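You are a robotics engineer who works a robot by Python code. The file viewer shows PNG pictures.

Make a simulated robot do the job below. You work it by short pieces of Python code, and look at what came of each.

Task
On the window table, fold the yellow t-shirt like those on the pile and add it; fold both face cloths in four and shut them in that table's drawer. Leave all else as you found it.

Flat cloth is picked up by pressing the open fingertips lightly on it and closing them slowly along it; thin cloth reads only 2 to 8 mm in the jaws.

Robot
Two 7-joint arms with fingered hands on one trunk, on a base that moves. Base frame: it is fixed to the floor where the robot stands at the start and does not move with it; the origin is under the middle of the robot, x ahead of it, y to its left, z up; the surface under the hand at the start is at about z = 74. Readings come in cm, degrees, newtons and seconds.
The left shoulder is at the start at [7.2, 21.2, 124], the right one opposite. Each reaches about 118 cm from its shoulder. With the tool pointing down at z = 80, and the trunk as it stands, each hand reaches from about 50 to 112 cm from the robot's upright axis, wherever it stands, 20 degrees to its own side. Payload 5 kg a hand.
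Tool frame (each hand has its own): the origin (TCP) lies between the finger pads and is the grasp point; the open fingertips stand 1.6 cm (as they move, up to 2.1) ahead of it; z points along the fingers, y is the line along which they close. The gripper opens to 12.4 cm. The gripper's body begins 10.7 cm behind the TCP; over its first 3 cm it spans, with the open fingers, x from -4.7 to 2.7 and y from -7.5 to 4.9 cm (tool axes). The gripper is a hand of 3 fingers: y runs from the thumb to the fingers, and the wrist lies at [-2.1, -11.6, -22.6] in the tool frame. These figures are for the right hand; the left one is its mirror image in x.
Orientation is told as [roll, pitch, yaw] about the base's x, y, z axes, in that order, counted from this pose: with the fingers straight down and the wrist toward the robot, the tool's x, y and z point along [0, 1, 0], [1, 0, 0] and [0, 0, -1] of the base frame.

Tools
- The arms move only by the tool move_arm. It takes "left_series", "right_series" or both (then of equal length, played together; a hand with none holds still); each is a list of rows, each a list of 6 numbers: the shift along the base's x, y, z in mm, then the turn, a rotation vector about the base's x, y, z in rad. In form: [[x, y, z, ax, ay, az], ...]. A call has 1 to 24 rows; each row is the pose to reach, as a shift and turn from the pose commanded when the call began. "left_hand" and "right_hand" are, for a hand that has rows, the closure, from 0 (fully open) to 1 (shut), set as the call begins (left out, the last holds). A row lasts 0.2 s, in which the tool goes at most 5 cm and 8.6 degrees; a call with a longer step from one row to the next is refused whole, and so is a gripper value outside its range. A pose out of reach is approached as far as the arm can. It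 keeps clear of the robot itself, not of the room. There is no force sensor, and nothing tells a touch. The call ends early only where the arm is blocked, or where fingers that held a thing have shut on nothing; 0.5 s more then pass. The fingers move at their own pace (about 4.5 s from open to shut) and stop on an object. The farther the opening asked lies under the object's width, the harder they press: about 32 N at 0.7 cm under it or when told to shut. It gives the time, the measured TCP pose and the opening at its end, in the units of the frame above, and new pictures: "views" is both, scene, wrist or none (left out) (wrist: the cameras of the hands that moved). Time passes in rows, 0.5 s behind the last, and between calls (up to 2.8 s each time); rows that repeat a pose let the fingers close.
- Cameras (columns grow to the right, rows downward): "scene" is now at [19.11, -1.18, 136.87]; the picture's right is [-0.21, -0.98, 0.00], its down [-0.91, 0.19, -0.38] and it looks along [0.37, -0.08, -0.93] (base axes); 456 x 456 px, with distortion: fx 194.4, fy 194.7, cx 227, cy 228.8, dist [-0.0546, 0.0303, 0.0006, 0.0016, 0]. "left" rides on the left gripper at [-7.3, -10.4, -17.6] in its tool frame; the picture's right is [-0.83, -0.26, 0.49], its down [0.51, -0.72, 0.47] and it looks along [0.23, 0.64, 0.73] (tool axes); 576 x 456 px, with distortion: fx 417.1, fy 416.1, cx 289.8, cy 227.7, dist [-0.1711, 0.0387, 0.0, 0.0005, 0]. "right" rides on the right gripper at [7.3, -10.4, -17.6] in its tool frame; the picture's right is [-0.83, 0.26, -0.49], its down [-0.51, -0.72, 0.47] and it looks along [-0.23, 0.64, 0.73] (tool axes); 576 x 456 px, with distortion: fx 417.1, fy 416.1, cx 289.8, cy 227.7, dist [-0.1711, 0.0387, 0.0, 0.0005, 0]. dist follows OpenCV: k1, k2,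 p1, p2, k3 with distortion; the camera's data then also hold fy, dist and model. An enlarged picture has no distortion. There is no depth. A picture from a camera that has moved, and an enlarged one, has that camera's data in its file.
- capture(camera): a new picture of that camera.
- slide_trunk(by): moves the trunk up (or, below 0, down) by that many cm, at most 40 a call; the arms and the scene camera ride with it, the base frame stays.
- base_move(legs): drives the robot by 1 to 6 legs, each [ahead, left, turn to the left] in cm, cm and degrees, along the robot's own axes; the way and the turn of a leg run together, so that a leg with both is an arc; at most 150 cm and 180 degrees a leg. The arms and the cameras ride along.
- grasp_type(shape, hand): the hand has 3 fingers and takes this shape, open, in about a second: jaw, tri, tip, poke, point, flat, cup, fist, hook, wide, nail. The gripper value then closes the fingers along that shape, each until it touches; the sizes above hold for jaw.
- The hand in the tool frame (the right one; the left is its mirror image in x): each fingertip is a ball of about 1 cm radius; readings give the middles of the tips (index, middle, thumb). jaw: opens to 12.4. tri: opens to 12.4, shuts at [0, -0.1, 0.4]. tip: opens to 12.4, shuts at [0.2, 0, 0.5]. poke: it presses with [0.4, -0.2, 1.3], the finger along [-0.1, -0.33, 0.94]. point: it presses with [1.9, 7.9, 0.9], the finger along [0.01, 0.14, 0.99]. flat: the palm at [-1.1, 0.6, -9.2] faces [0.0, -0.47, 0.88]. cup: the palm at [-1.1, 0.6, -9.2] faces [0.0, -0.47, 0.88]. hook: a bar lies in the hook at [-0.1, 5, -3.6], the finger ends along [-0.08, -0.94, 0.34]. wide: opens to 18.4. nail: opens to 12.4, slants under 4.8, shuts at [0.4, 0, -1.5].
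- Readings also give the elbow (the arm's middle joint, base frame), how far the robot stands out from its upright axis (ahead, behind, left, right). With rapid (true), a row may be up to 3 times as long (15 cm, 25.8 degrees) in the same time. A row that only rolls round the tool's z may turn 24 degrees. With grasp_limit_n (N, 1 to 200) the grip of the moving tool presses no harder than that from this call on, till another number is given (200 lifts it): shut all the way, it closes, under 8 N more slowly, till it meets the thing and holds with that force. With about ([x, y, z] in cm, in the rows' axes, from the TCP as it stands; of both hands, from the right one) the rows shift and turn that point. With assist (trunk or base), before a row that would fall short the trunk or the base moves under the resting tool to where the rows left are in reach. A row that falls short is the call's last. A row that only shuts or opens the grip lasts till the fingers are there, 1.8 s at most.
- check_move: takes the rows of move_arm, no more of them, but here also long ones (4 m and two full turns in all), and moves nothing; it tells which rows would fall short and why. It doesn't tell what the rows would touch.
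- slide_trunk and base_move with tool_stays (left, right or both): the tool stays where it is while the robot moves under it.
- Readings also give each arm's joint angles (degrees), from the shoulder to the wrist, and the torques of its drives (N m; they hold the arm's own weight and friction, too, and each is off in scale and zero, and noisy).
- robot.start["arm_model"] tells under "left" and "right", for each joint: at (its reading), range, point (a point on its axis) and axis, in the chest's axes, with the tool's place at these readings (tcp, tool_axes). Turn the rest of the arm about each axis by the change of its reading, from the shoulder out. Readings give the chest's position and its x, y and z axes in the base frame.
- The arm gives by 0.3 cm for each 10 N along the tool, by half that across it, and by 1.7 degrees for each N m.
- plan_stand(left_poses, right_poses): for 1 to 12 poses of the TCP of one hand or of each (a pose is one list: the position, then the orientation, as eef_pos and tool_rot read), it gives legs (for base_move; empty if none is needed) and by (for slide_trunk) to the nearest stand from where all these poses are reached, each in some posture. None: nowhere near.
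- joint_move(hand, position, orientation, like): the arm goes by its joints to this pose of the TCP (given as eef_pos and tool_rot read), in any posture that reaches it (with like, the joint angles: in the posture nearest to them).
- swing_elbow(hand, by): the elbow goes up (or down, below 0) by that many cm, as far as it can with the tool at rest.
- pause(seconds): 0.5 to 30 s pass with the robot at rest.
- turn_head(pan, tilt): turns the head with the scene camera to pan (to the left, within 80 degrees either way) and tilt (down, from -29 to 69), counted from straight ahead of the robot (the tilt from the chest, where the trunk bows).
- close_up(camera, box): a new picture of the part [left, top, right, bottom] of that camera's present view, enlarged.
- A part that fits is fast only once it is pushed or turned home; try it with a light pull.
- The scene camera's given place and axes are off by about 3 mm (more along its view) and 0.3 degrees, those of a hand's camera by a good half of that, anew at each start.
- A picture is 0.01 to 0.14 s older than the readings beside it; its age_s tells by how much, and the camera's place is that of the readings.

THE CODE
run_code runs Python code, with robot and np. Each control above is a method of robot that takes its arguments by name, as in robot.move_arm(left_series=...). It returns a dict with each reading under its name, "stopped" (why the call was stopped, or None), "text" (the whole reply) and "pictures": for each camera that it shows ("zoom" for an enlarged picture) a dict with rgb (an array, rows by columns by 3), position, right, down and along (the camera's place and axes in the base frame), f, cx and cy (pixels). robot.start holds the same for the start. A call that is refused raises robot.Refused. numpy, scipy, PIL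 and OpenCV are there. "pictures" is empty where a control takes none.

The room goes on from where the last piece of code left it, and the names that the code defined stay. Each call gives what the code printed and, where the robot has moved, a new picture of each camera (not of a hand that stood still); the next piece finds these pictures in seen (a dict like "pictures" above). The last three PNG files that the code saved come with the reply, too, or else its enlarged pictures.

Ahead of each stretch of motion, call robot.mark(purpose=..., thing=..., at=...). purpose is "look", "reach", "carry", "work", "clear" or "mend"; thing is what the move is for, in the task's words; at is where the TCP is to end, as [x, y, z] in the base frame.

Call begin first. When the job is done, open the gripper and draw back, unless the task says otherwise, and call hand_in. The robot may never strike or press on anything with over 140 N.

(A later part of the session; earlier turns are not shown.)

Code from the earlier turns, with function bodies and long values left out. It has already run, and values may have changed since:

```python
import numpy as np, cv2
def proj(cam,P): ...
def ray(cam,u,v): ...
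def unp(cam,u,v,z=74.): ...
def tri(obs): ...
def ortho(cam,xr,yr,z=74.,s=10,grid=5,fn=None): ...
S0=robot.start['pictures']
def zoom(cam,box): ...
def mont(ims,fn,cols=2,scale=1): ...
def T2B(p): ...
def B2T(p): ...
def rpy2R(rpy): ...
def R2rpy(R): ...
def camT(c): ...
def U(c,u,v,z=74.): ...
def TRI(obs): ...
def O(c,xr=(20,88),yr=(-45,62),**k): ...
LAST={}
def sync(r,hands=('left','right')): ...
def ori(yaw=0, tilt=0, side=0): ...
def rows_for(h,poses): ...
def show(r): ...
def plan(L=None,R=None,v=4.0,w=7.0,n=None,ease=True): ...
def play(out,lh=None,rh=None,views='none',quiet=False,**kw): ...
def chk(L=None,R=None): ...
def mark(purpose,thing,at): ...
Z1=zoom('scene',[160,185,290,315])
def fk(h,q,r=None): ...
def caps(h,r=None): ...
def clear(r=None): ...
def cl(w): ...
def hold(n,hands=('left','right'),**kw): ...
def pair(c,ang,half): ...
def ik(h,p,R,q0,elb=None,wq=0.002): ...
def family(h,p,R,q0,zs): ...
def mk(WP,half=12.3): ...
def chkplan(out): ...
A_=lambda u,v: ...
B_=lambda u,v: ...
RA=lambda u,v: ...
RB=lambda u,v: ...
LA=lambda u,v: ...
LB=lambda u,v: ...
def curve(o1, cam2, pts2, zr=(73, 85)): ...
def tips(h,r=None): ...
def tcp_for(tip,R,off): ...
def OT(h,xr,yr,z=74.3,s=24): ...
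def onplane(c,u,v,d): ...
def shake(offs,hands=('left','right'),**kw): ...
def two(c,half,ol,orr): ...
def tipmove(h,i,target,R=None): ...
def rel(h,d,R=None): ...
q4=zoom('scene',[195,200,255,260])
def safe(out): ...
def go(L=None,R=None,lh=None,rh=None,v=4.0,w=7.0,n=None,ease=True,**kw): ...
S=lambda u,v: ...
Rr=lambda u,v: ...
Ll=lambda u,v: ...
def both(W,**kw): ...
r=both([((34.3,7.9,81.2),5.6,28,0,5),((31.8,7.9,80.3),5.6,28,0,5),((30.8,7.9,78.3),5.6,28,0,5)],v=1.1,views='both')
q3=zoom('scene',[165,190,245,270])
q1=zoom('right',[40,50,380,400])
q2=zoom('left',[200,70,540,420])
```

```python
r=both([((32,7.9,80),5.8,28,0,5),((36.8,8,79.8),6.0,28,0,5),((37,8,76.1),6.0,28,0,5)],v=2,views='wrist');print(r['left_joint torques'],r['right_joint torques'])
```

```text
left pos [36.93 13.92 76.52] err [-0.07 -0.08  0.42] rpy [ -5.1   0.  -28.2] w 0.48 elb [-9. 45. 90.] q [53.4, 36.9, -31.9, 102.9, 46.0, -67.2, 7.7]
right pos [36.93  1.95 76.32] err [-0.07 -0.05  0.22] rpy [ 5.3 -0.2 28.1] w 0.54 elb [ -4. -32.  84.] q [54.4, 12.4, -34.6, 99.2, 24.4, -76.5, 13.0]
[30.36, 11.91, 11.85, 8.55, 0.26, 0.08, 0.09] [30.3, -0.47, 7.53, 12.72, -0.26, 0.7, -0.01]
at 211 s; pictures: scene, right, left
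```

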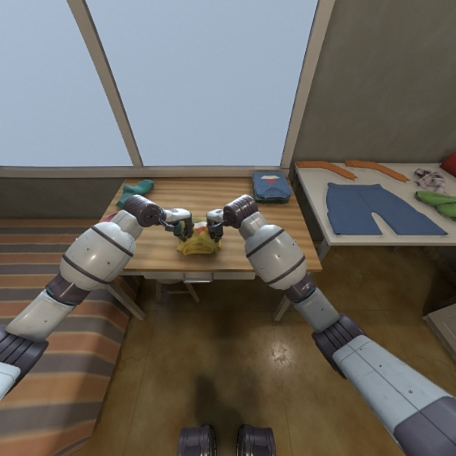

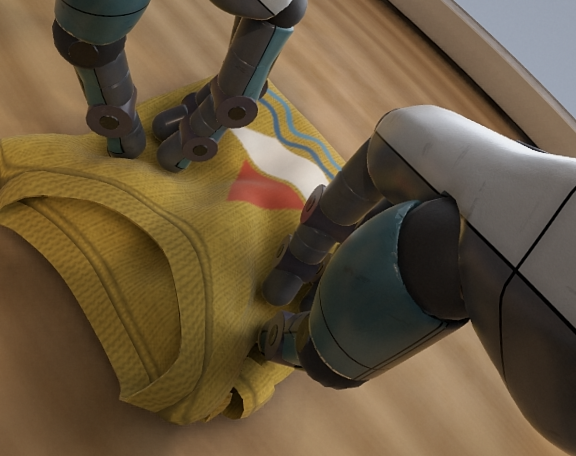

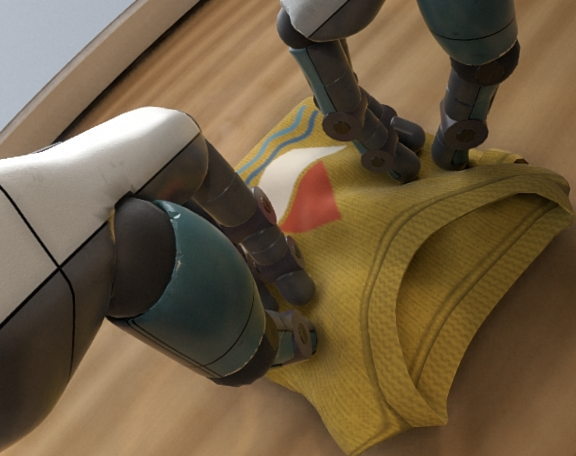

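```python
r=go(L=[rel('left',[-1,0,0.25]),rel('left',[-10.5,0,0.25])],R=[rel('right',[-1,0,0.05]),rel('right',[-10.5,0,0.05])],v=1.4)
mark('reach','yellow t-shirt',[21.6,13.1,75.8])
r=both([((26,8,81.5),6,28,3,5),((20,7.9,85),6.2,24,30,3),((12.5,7.8,81),5.8,20,62,0),((12.5,7.7,76.5),5.5,18,75,0)],lh=cl(6.5),rh=cl(6.5),v=3,views='both');print(clear())
q3=zoom('scene',[160,225,236,301]);q1=zoom('right',[0,100,400,456]);q2=zoom('left',[176,100,576,456])
mont([q3,O(q3,z=75,xr=(12,44),yr=(-8,24),s=14.2),q1,q2],'m1.png',scale=1.2)
```

```text
left pos [26.49 13.93 76.56] err [-0.01 -0.07  0.21] rpy [ -5.   -0.1 -28.2] w 0.39 elb [-16.  50.  90.] q [42.5, 43.2, -29.3, 118.1, 42.6, -67.4, 14.9]
right pos [26.54  2.05 76.37] err [0.04 0.05 0.22] rpy [ 5.3 -0.4 28. ] w 0.6 elb [-11. -35.  81.] q [45.3, 15.5, -36.2, 114.3, 19.6, -80.9, 18.1]
left pos [12.47 13.2  76.56] err [-0.03 -0.    0.06] rpy [ -0.4 -75.1 -17.6] w 6.5 elb [-52.  31.  84.] q [-7.5, 16.3, -6.0, 114.1, 0.8, 34.9, 9.9]
right pos [12.42  2.18 76.54] err [-0.08 -0.02  0.04] rpy [  0.9 -74.9  17.3] w 6.43 elb [-33. -44.  81.] q [18.5, 28.4, -55.8, 110.6, -119.2, -50.0, 122.2]
[(2.3, 'cam', 'cam'), (4.1, 'fing', 'fing')]
at 218 s; pictures: scene, right, left, m1.png
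```

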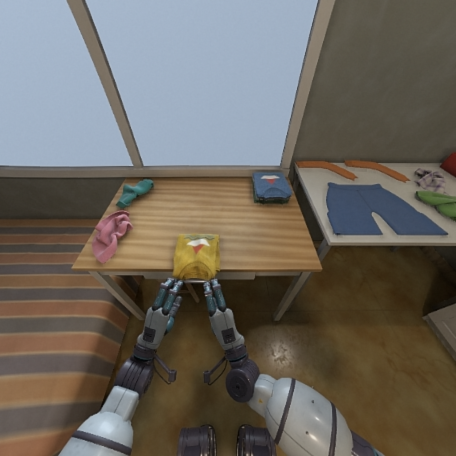

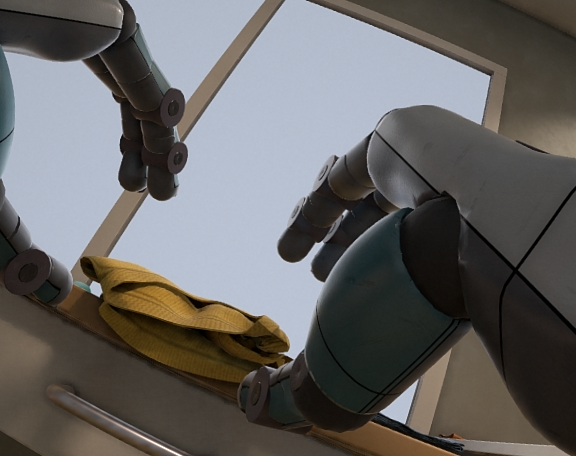

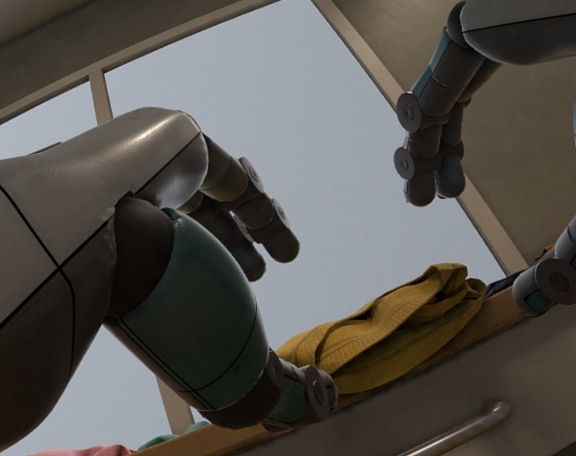

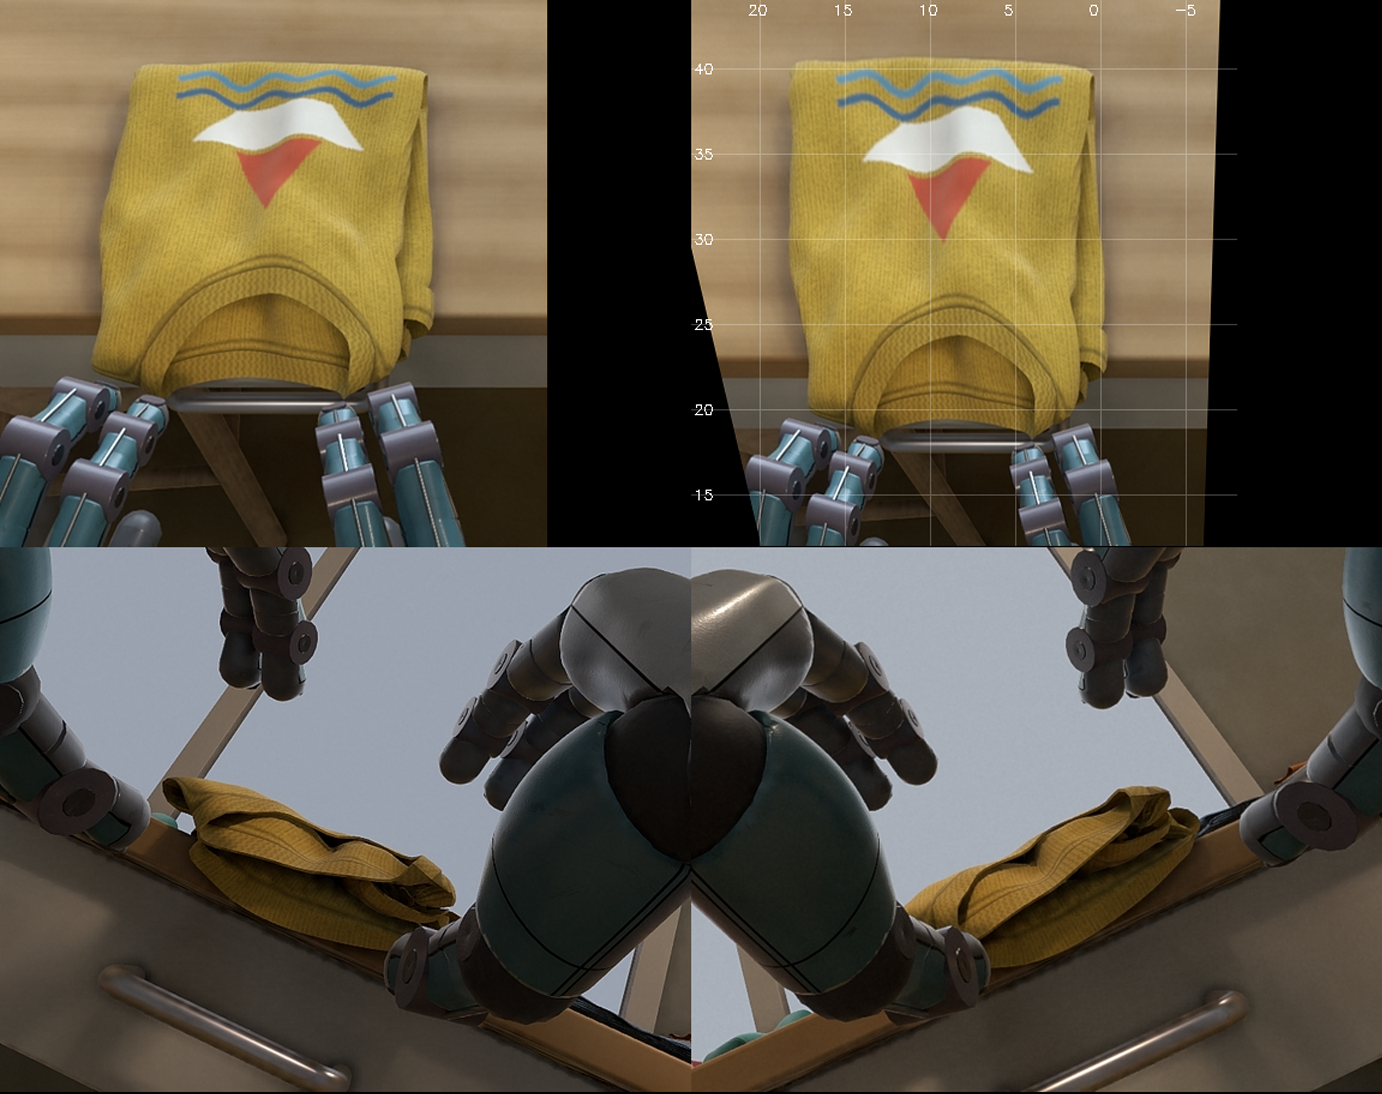

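```python
S=lambda u,v:(q3,u/1.2,v/1.2);Rr=lambda u,v:(q1,u/1.2,(v-547)/1.2);Ll=lambda u,v:(q2,(u-691)/1.2,(v-547)/1.2)
for nm,c,p in [('r',Rr,p) for p in [(192,850),(205,880),(250,912),(310,937),(380,945),(165,790),(200,785),(440,870)]]+[('l',Ll,p) for p in [(1198,815),(1185,855),(1120,905),(1050,945),(995,966),(1160,788),(915,900)]]:
    cc,u,v=c(*p); print(nm,p,onplane(cc,u,v,19.5),onplane(cc,u,v,21))
print('handle',TRI([Rr(112,978),Ll(1000,1105)]) , TRI([Rr(338,1078),Ll(1232,1003)]))
print(tips('left'),tips('right'))
```

```text
r (192, 850) [19.5  13.83 73.39] [21.   14.41 73.51]
r (205, 880) [19.5  12.51 72.41] [21.   13.01 72.48]
r (250, 912) [19.5   9.86 71.96] [21.   10.23 72.  ]
r (310, 937) [19.5   6.79 72.05] [21.   7.  72.1]
r (380, 945) [19.5   3.65 73.  ] [21.    3.69 73.1 ]
r (165, 790) [19.5  16.68 75.43] [21.   17.41 75.66]
r (200, 785) [19.5  15.31 76.37] [21.   15.97 76.65]
r (440, 870) [19.5   2.42 77.38] [21.    2.4  77.71]
l (1198, 815) [19.5   0.31 74.67] [21.   -0.33 74.87]
l (1185, 855) [19.5   1.95 73.25] [21.    1.39 73.37]
l (1120, 905) [19.5   5.87 72.44] [21.    5.52 72.52]
l (1050, 945) [19.5   9.65 72.14] [21.   9.5 72.2]
l (995, 966) [19.5  12.36 72.3 ] [21.   12.36 72.37]
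l (1160, 788) [19.5   1.17 76.62] [21.    0.57 76.92]
l (915, 900) [19.5  14.67 76.53] [21.   14.79 76.83]
handle (array([21.91, 14.68, 66.97]), array([0.04, 0.04])) (array([21.79,  2.99, 66.96]), array([0.21, 0.21]))
[[13.65 11.82 80.54]
 [14.44 14.23 80.58]
 [11.72 13.44 72.35]] [[13.75  3.47 80.5 ]
 [14.43  1.14 80.46]
 [11.69  2.   72.34]]
at 218 s; pictures: none, as the robot has not moved
```

```python
r=both([((14.5,7.7,75.1),5.2,21,75,0),((21.6,7.7,75.05),5.1,21,75,0)],v=1.8,views='wrist');print(clear(),tips('left'),tips('right'))
q1=zoom('right',[0,100,400,456]);q2=zoom('left',[176,100,576,456])
mont([q1,q2],'m1.png')
```

```text
left pos [21.61 12.78 75.07] err [ 0.01 -0.02  0.02] rpy [ -0.3 -75.1 -20.7] w 6.5 elb [-43.  33.  80.] q [4.9, 18.8, -9.2, 105.7, 1.0, 32.5, 13.5]
right pos [21.53  2.55 75.06] err [-0.07 -0.05  0.01] rpy [  0.3 -74.9  20.7] w 6.43 elb [-26. -43.  80.] q [27.5, 26.7, -54.6, 102.9, -117.4, -45.5, 129.0]
[(3.3, 'fing', 'fing'), (3.7, 'cam', 'cam')] [[22.72 11.34 79.05]
 [23.63 13.7  79.09]
 [20.87 13.06 70.86]] [[22.8   3.91 79.01]
 [23.59  1.62 78.98]
 [20.82  2.32 70.86]]
at 220 s; pictures: scene, right, left, m1.png
```

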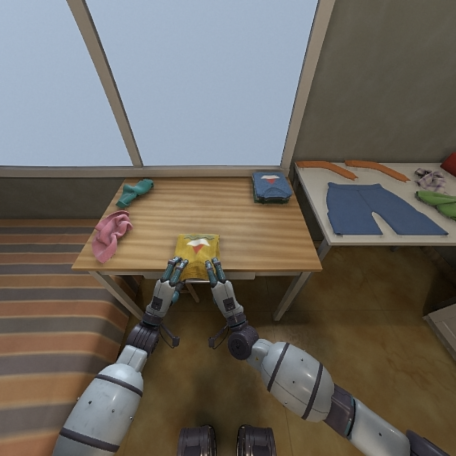

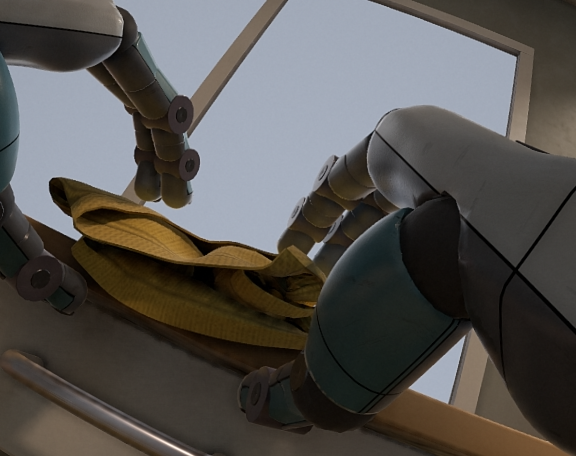

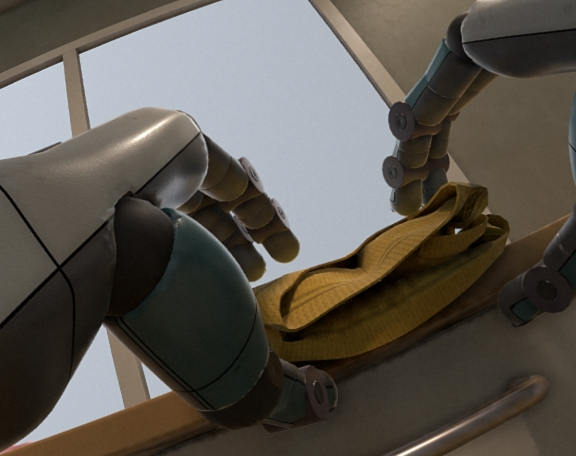

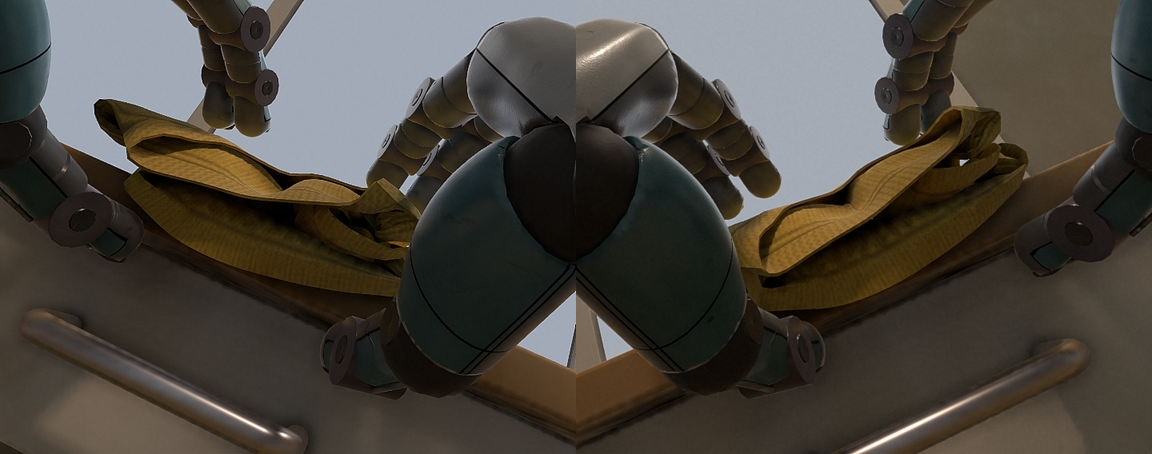

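```python
o=plan(L=[rel('left',[0.5,0,0.7])],R=[rel('right',[0.5,0,0.7])],n=10,ease=False)
for h in o: o[h]+= [o[h][-1]]*3
r=play(o,lh=1,rh=1,grasp_limit_n=12,views='both');print(r['left_fingertips'],r['right_fingertips'])
q1=zoom('right',[0,100,400,456]);q2=zoom('left',[176,100,576,456])
mont([q1,q2],'m1.png')
```

```text
left pos [21.69 12.75 75.67] err [-0.41 -0.05 -0.08] rpy [ -0.9 -74.6 -20.1] w 0.0 elb [-43.  33.  81.] q [4.8, 18.9, -9.1, 106.8, 1.2, 31.1, 13.7]
right pos [21.66  2.53 75.69] err [-0.44 -0.07 -0.06] rpy [  0.8 -74.5  20.3] w 0.0 elb [-26. -43.  80.] q [27.4, 26.7, -54.0, 103.9, -116.3, -44.3, 127.9]
[[-0.86, 0.82, 0.58], [1.63, 0.89, 0.56], [-0.08, -1.72, 0.54]] [[0.76, 1.08, 0.54], [-1.54, 0.77, 0.67], [-0.01, -1.56, 0.5]]
at 226 s; pictures: scene, right, left, m1.png
```

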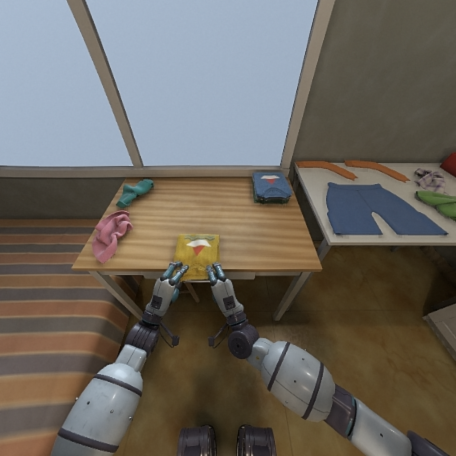

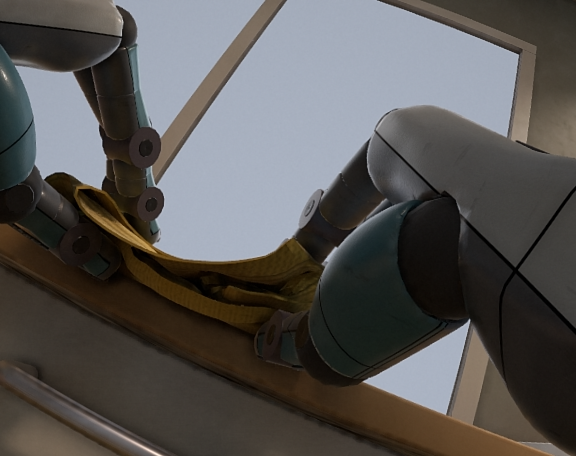

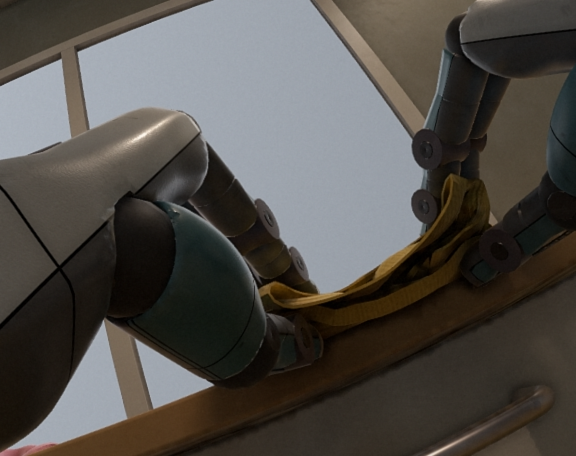

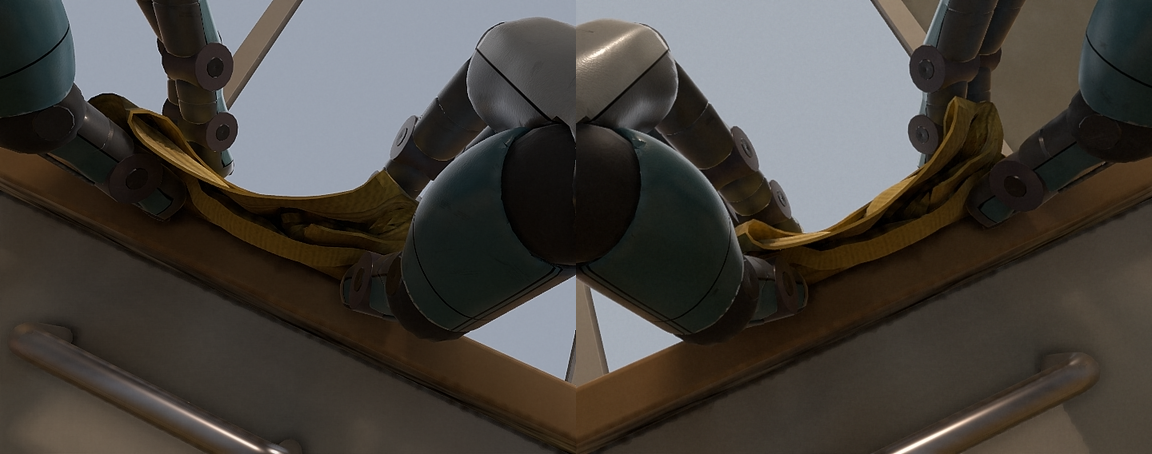

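```python
mark('carry','yellow t-shirt',[62,-20.8,84])
r=both([((21.0,7.7,77.5),5.1,21,75,0),((24,7,85),5.1,21,66,0),((32,3,95),5.1,22,55,0)],v=2.5,views='both');print(clear(),r['left_fingertips'],r['right_fingertips'])
q3=zoom('scene',[150,160,260,270])
```

```text
left pos [31.98  8.01 94.92] err [-0.02 -0.09 -0.08] rpy [  0.3 -55.  -22.2] w 0.0 elb [-26.  40.  81.] q [26.2, 27.8, -15.3, 129.3, 6.8, -26.8, 20.4]
right pos [32.   -2.12 95.03] err [-0.   -0.02  0.03] rpy [  0.  -55.1  22.1] w 0.0 elb [-14. -49.  86.] q [44.8, 34.2, -45.3, 127.5, -29.1, -40.9, 60.6]
[(3.1, 'fing', 'fing'), (4.9, 'cam', 'cam')] [[-0.86, 0.82, 0.58], [1.52, 0.92, 0.69], [0.04, -1.82, 0.46]] [[0.92, 1.15, 0.64], [-1.61, 0.55, 0.59], [0.0, -1.53, 0.5]]
at 229 s; pictures: scene, right, left, 282_zoom.png
```

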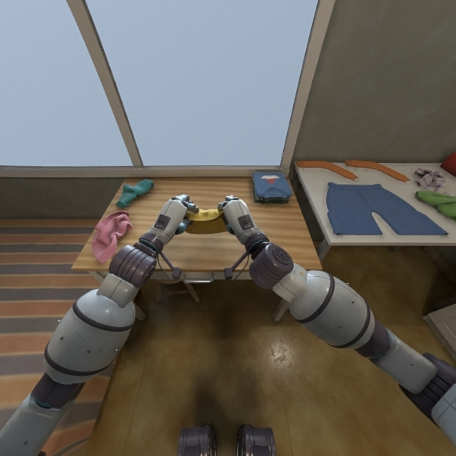

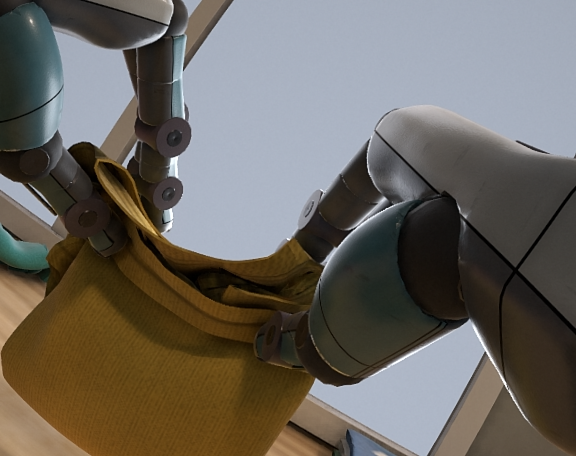

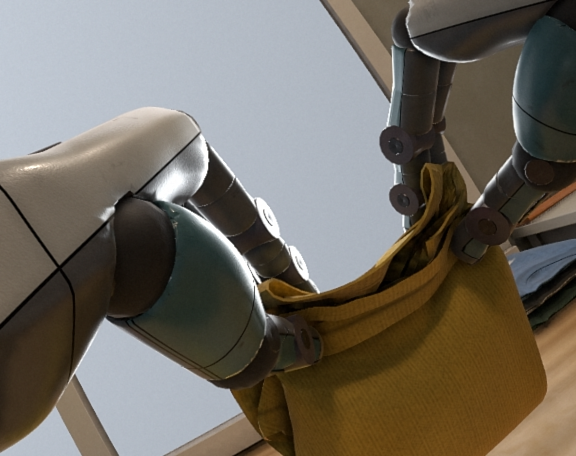

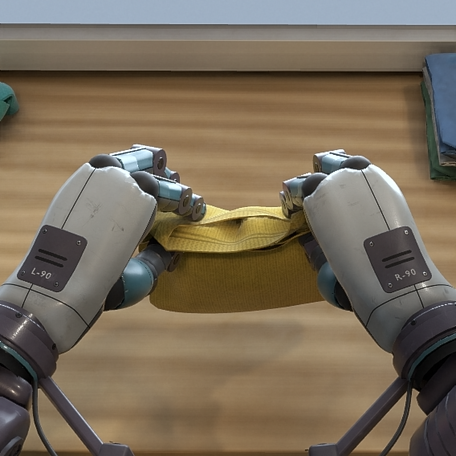

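```python
print(TRI([(seen['right'],5,368),(q3,154,306)]),TRI([(seen['left'],545,398),(seen['right'],215,500)]))
for d in (35,37,39,41): print(onplane(q3,240,313,d),onplane(seen['left'],545,398,d),onplane(seen['right'],5,368,d))
Zp2=zoom('scene',[240,155,305,220])
for uv in [(0,0)]: pass
mont([Zp2,O(Zp2,z=80.3,xr=(55,85),yr=(-41,-11),s=15.2)],'m1.png',scale=1.3)
def bothW(W):
    return [(np.array(c,float)+[0,s,0],ori(-y,t,-sd)) for c,s,y,t,sd in W],[(np.array(c,float)-[0,s,0],ori(y,t,sd)) for c,s,y,t,sd in W]
chk(*bothW([((45,-8,101),5.1,22,52,0),((65,-23,101),5.1,22,50,0),((73,-26.5,98.5),5.1,22,50,0),((68,-26.5,91),5.1,22,58,0),((62.5,-26.5,84),5.1,21,68,0)]));
```

```text
(array([34.86, 12.72, 81.7 ]), array([0.13, 0.13])) (array([35.05, -3.54, 82.09]), array([0.68, 0.68]))
[35.    4.72 80.36] [35.   -3.61 81.33] [35.   12.67 81.72]
[37.    5.04 77.98] [37.   -4.63 80.1 ] [37.   13.94 80.51]
[39.    5.35 75.6 ] [39.   -5.64 78.88] [39.   15.21 79.31]
[41.    5.66 73.22] [41.   -6.66 77.65] [41.   16.49 78.11]
every row is in reach
left fingertips at the last pose, as now bent (base frame): [[51.7, -42.4, 84.5], [53.4, -40.5, 84.6], [51.5, -41.0, 82.2]]
right fingertips at the last pose, as now bent (base frame): [[49.2, -49.8, 84.8], [49.1, -52.3, 84.4], [48.1, -50.7, 82.4]]
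at 231 s; pictures: scene, m1.png
```

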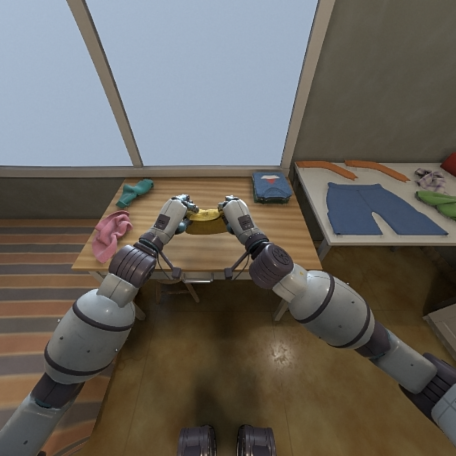

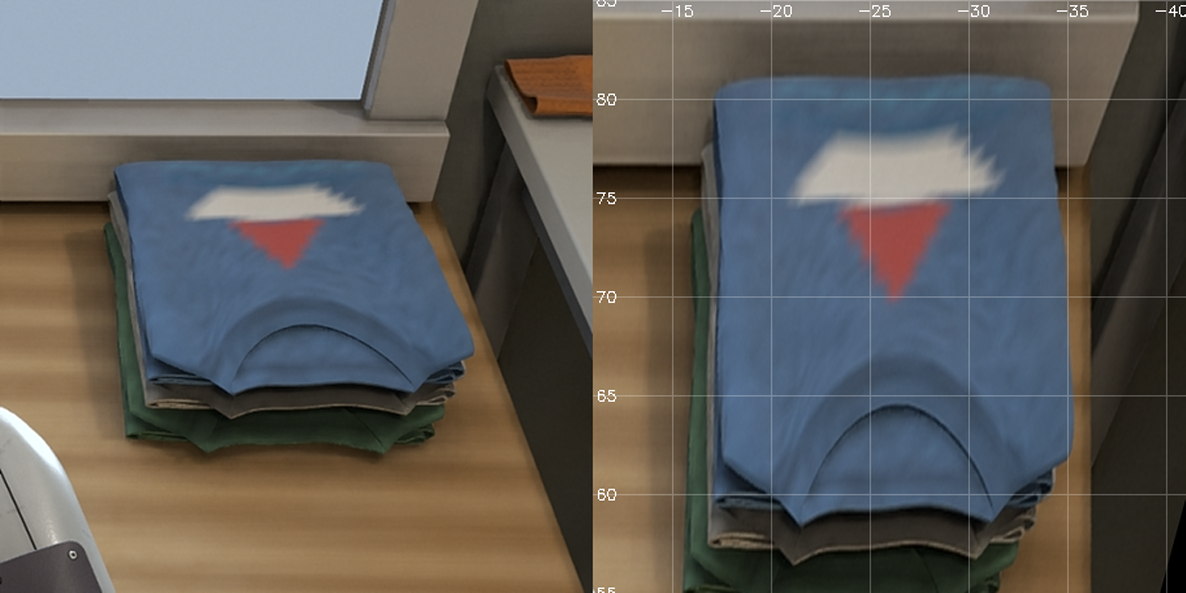

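```python
r=both([((48,-10,100),5.1,22,55,0),((68,-24.5,100),5.1,22,55,0),((76.5,-27.2,97.5),5.1,22,55,0)],v=3.5,views='both')
q3=zoom('scene',[225,130,315,220])
r=both([((75,-27.2,94.6),5.1,22,56,0),((69,-27.2,90),5.1,22,60,0),((64.2,-27.2,85.2),5.1,22,62,0)],v=1.8,views='both')
q4=zoom('scene',[235,145,311,221])
mont([q3,q4,O(q4,z=83,xr=(55,85),yr=(-41,-11),s=15.2)],'m1.png',cols=3)
```

```text
left pos [ 76.49 -22.18  97.5 ] err [-0.01 -0.08  0.  ] rpy [  0.5 -55.1 -22.4] w 0.0 elb [ 13.   5. 104.] q [86.6, -14.9, -16.7, 30.7, -28.0, 1.3, 34.7]
right pos [ 76.49 -32.31  97.5 ] err [-0.01 -0.01  0.  ] rpy [ -0.1 -55.   22.1] w 0.0 elb [ 10. -46. 107.] q [90.5, 31.2, -58.7, 43.7, -0.5, 16.1, 62.7]
!! time_s: 238.6
left_eef_pos: [54.83, -43.07, 87.23]
left_tool_rot: [0.3, -61.3, -41.9]
left_gripper_width: 0.0
left_shape: jaw
left_fingertips: [[-0.91, 0.59, 0.62], [1.55, 0.72, 0.66], [-0.06, -1.81, 0.53]]
left_joint angles: [65.0, -13.5, -17.8, 52.4, 2.2, 6.0, -1.6]
left_joint torques: [50.62, -12.19, 0.45, 18.07, 0.42, 2.07, 0.17]
left_elbow: [4.19, 4.81, 89.71]
right_eef_pos: [51.47, -52.73, 87.65]
right_tool_rot: [0.0, -61.1, 2.1]
right_gripper_width: 0.0
right_shape: jaw
right_fingertips: [[0.84, 1.03, 0.55], [-1.55, 0.51, 0.67], [0.0, -1.59, 0.53]]
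right_joint angles: [66.6, 33.2, -35.8, 61.3, 1.5, 17.2, 44.7]
right_joint torques: [37.54, 12.41, 10.36, 10.7, 0.67, 1.29, 0.13]
right_elbow: [-16.48, -45.7, 94.2]
left joints allow a turn about the tool's z of: [310.0, -10.0]
right joints allow a turn about the tool's z of: [260.0, -270.0]
trunk travel left (down, up): [-43.4, 12.9]
robot x, y, heading: [-34.93, 8.66, -19.9]
stands out: [105.0, 26.0, 29.0, 56.0]
chest position: [-29.78, 7.36, 124.96]
chest axes: [[0.8391, -0.2981, -0.4551], [0.3347, 0.9423, 0.0], [0.4289, -0.1523, 0.8904]]
head pan, tilt: [0.0, 48.0]
stopped in row 11 (right hand): the arm was blocked; the commanded pose is now the measured one
left pos [ 66.1  -22.18  87.23] err [ 1.9  -0.08  2.03] rpy [  0.3 -61.3 -22.3] w 0.0 elb [ 2.  6. 90.] q [65.0, -13.5, -17.8, 52.4, 2.2, 6.0, -1.6]
right pos [ 66.18 -32.41  87.65] err [ 1.98 -0.11  2.45] rpy [  0.  -61.1  21.7] w 0.0 elb [ -0. -49.  94.] q [66.6, 33.2, -35.8, 61.3, 1.5, 17.2, 44.7]
STOPPED stopped in row 11 (right hand): the arm was blocked; the commanded pose is now the measured one
Traceback (most recent call last):
  File "code81", line 4, in <module>
    r=both([((75,-27.2,94.6),5.1,22,56,0),((69,-27.2,90),5.1,22,60,0),((64.2,-27.2,85.2),5.1,22,62,0)],v=1.8,views='both')
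  File "code72", line 6, in both
    return go(L,R,**kw)
  File "code70", line 9, in go
    return play(safe(plan(L,R,v,w,n,ease)),lh,rh,**kw)
  File "code6", line 68, in play
    print('!!',r['text']); show(r); sync(r,list(out)); raise RuntimeError('move fell short')
                                                       ^^^^^^^^^^^^^^^^^^^^^^^^^^^^^^^^^^^^^
RuntimeError: move fell short
at 239 s; pictures: scene, right, left, 289_zoom.png
```

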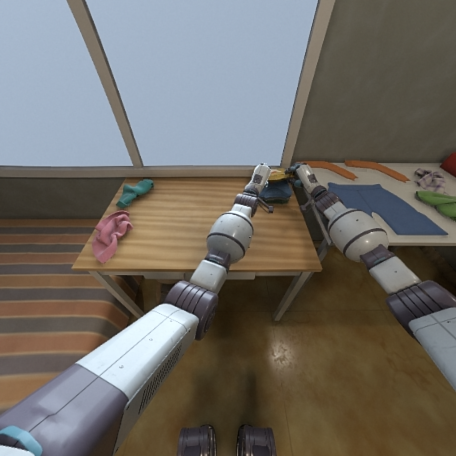

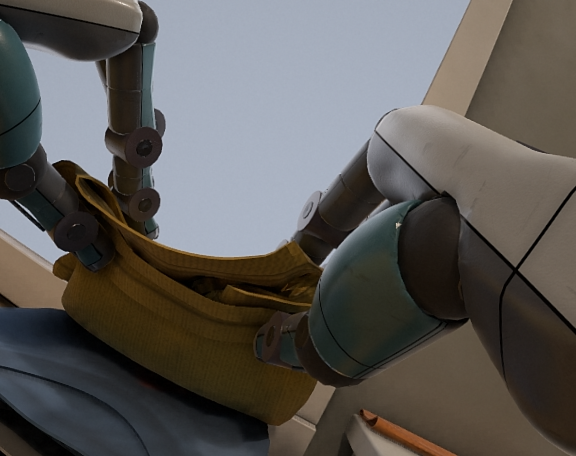

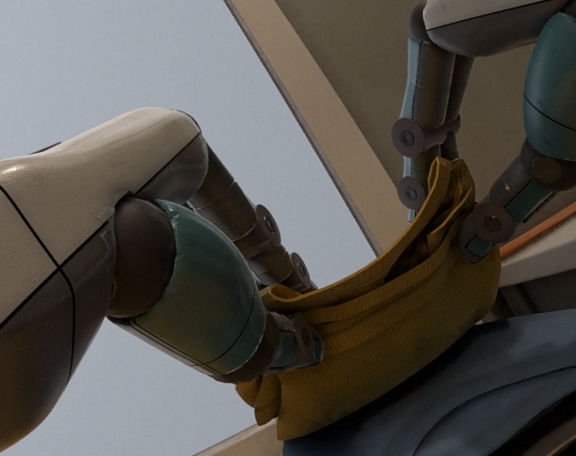

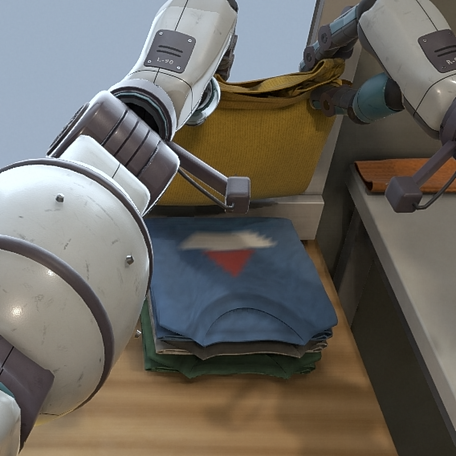

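```python
cA=dict(S0['scene']); cB=dict(S0['scene'])
for k in ('position','right','down','along'): cA[k]=Z1[k]; cB[k]=Zp2[k]
print('near-left corner',TRI([(cA,373,272),(cB,329,236)]),TRI([(cA,376,283),(cB,330,245)]))
print('far-left corner',TRI([(cA,319,177),(cB,294,161)]))
P,Rm=fk('right',LAST['right_joint angles']);print(P)
q1=zoom('scene',[280,150,400,290]);q2=zoom('left',[400,130,576,330])
mont([q1,q2],'m1.png',scale=1.3)
```

```text
near-left corner (array([ 33.48, -42.68,  82.05]), array([0.16, 0.16])) (array([ 29.84, -42.18,  81.24]), array([0.28, 0.28]))
far-left corner (array([ 86.84, -40.87,  84.08]), array([0.01, 0.01]))
[[-28.73 -15.85 124.05]
 [-28.73 -24.22 124.05]
 [-21.08 -32.08 114.78]
 [ -0.25 -48.64  94.14]
 [ 13.89 -48.84  90.6 ]
 [ 43.42 -43.83  88.38]
 [ 48.48 -41.81  89.15]
 [ 66.17 -32.47  87.61]]
at 239 s; pictures: m1.png
```

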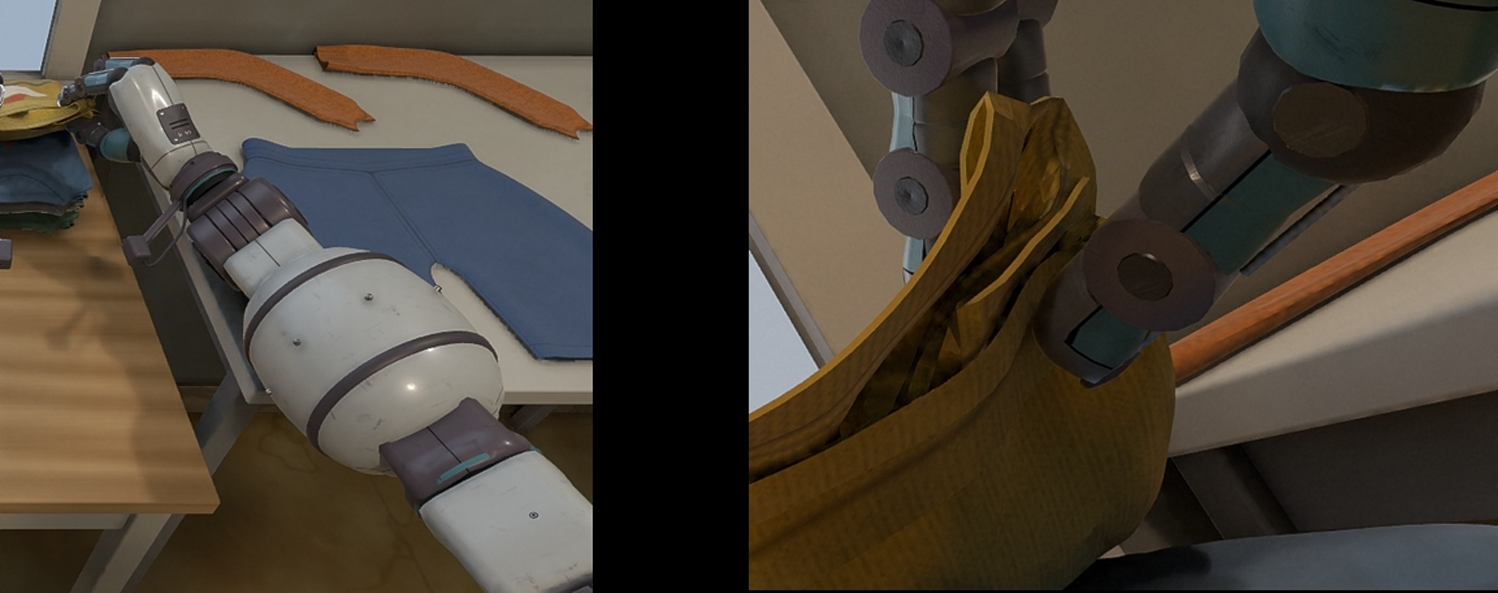

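```python
mark('carry','yellow t-shirt',[63.6,-22.1,84.3])
r=both([((66,-27.2,87.5),5.1,23,48,0),((64.6,-27.2,85.5),5.1,23,42,0),((63.6,-27.2,84.0),5.1,23,40,0)],v=1.5,w=5,views='both')
print(fk('right',LAST['right_joint angles'])[0],clear(),tips('left'),tips('right'))
q4=zoom('scene',[235,145,311,221]);q1=zoom('right',[0,100,400,456]);q2=zoom('left',[176,100,576,456])
mont([q4,O(q4,z=83,xr=(55,85),yr=(-41,-11),s=15.2),q1,q2],'m1.png')
```

```text
left pos [ 63.63 -22.1   84.14] err [0.03 0.   0.14] rpy [ -0.  -39.9 -23. ] w 0.0 elb [ 4. 10. 90.] q [67.6, -7.3, -30.0, 60.7, -3.2, -23.6, 17.7]
right pos [ 63.68 -32.23  83.97] err [ 0.08  0.07 -0.03] rpy [  0.1 -40.3  22.8] w 0.0 elb [  2. -56. 105.] q [83.4, 45.3, -70.6, 68.4, 5.6, 1.5, 64.5]
[[-28.73 -15.86 124.05]
 [-28.73 -24.23 124.05]
 [-20.32 -34.42 118.45]
 [  1.96 -55.83 105.04]
 [ 15.73 -54.04 100.58]
 [ 42.91 -43.36  93.61]
 [ 47.85 -41.27  92.39]
 [ 63.64 -32.29  83.87]] [(3.1, 'fing', 'fing'), (4.7, 'cam', 'cam')] [[ 64.06 -23.27  84.04]
 [ 65.03 -21.06  84.15]
 [ 62.71 -21.67  82.41]] [[ 64.41 -31.03  84.11]
 [ 64.99 -33.39  83.89]
 [ 62.81 -32.65  82.45]]
at 242 s; pictures: scene, right, left, m1.png
```

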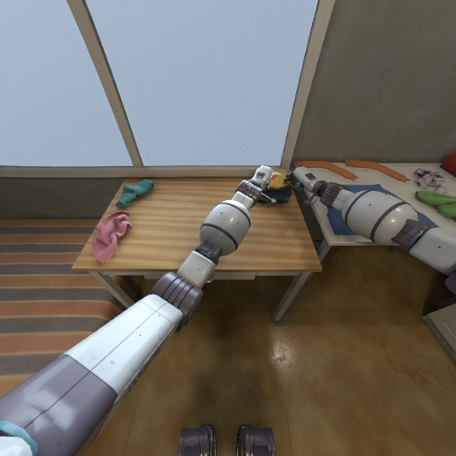

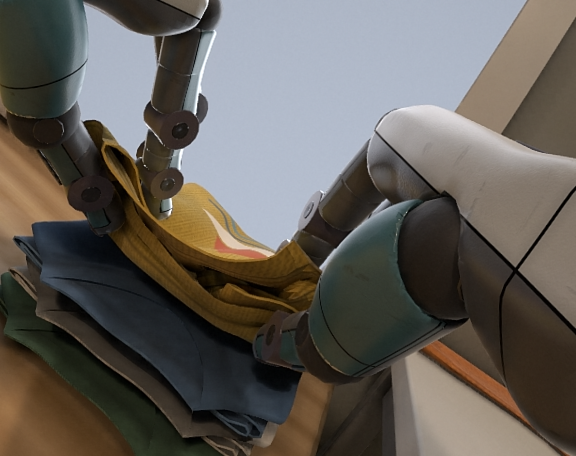

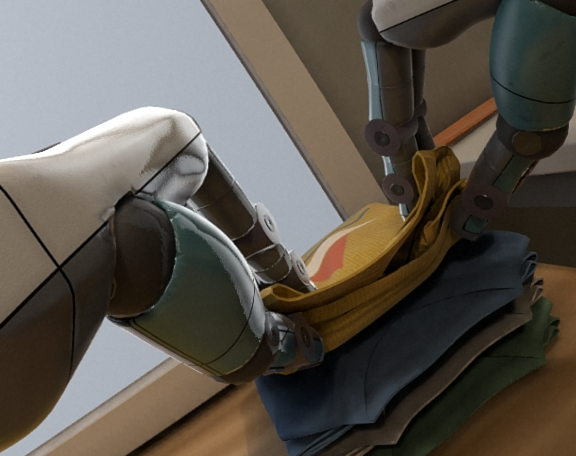

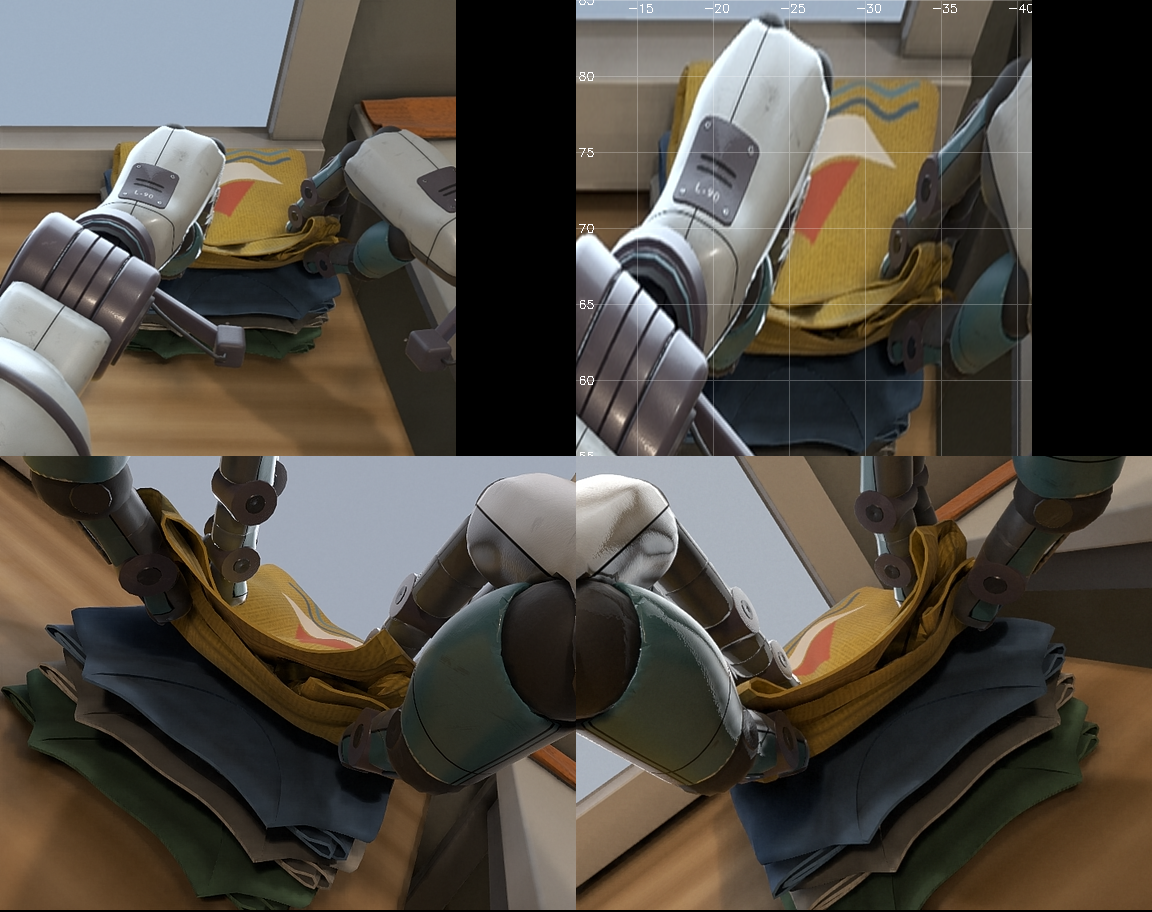

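```python
mark('clear','yellow t-shirt',[52,-20,90])
r=both([((62.8,-27.1,85.0),5.1,23,40,0)],lh=cl(2.6),rh=cl(2.6),n=6,ease=False,quiet=True,grasp_limit_n=200)
r=both([((58.5,-27.1,84.2),5.1,23,38,0),((55,-27.1,84.2),5.1,23,36,0),((53,-26.5,91),6.5,24,25,0)],v=1.8,views='both')
q4=zoom('scene',[235,145,311,221]);q1=zoom('right',[0,100,400,456]);q2=zoom('left',[176,100,576,456])
mont([q4,O(q4,z=83,xr=(55,85),yr=(-41,-11),s=15.2),q1,q2],'m1.png')
```

```text
left pos [ 52.97 -20.01  91.12] err [-0.03 -0.01  0.12] rpy [  0.2 -25.1 -24. ] w 2.62 elb [ 7. 20. 92.] q [71.8, 5.6, -45.2, 85.9, 9.5, -56.8, 28.0]
right pos [ 53.01 -32.94  90.88] err [ 0.01  0.06 -0.12] rpy [  0.1 -24.9  23.8] w 2.69 elb [ -0. -63. 123.] q [117.5, 57.8, -112.1, 91.7, 36.5, -11.0, 57.4]
at 247 s; pictures: scene, right, left, m1.png
```

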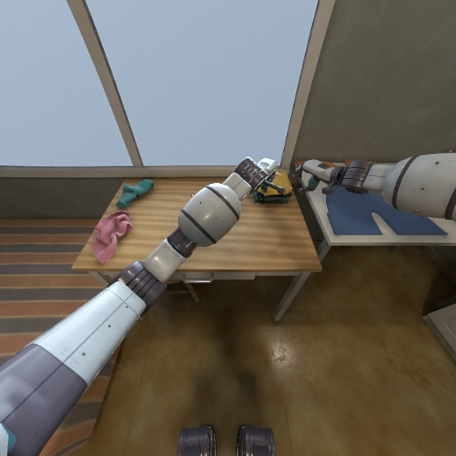

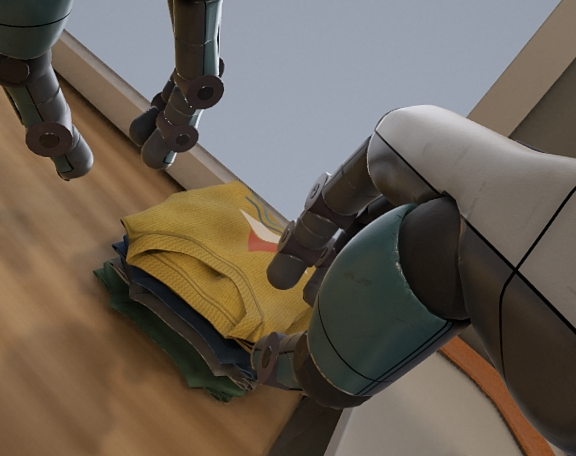

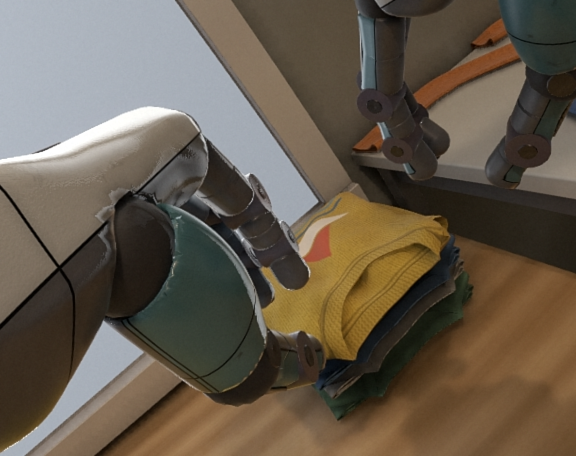

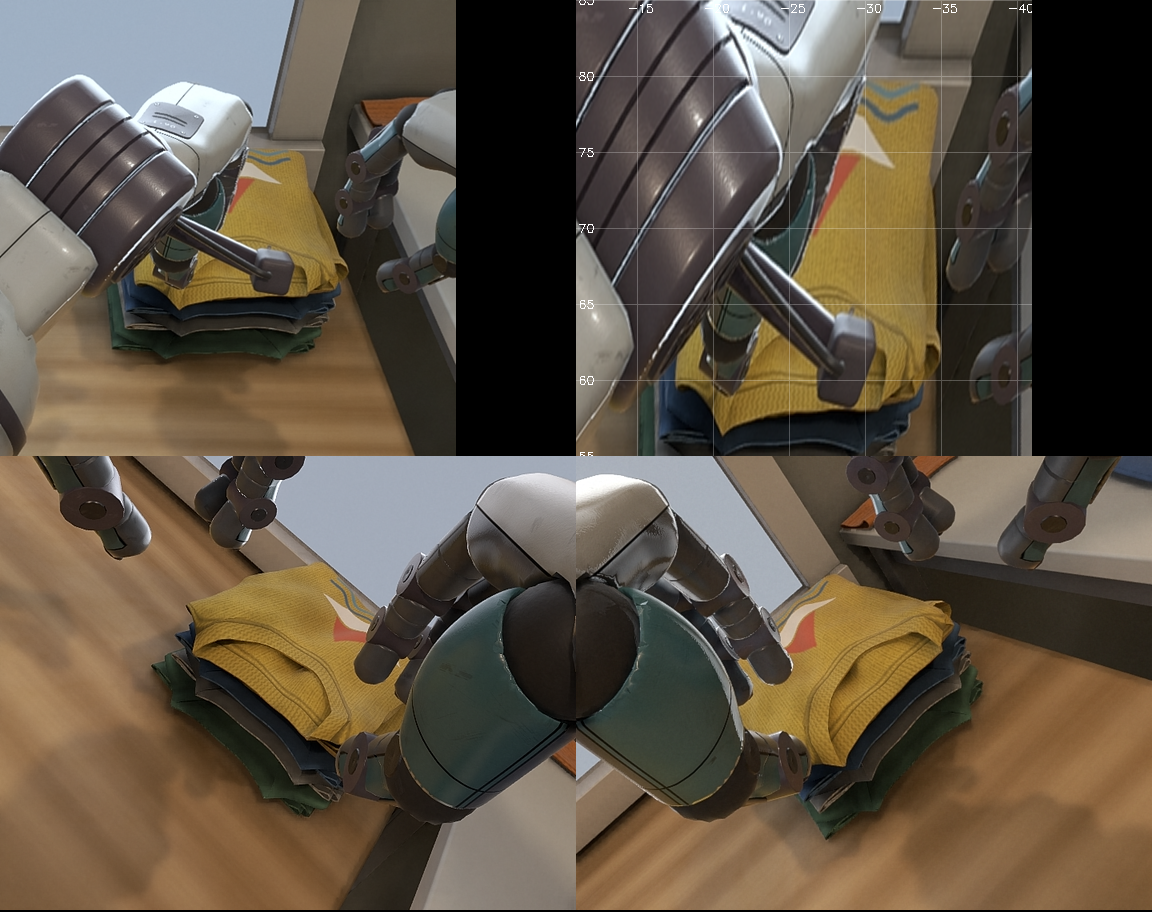

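```python
G0=zoom('scene',[105,165,165,225]);P0=zoom('scene',[80,205,146,271])
mark('reach','face cloths',[64,-1,91])
r=robot.base_move(legs=[[11,20,0.3]]); sync(r); print(B2T(r['robot x, y, heading'][:2]+[0]),r['robot x, y, heading'],r['stopped']); show(r)
```

```text
[-25.06  16.92   0.  ] [-17.93, 24.34, -19.0] None
left pos [63.89  0.52 91.21] err [0. 0. 0.] rpy [  0.3 -25.2 -23.7] w 2.62 elb [17. 41. 92.] q [71.8, 5.6, -45.2, 85.9, 9.5, -56.8, 28.0]
right pos [ 63.99 -12.44  90.99] err [0. 0. 0.] rpy [  0.1 -24.9  24.2] w 2.69 elb [ 11. -43. 123.] q [117.6, 57.8, -112.3, 91.6, 36.6, -10.9, 57.3]
at 249 s; pictures: scene, right, left, 309_zoom.png, 310_zoom.png
```

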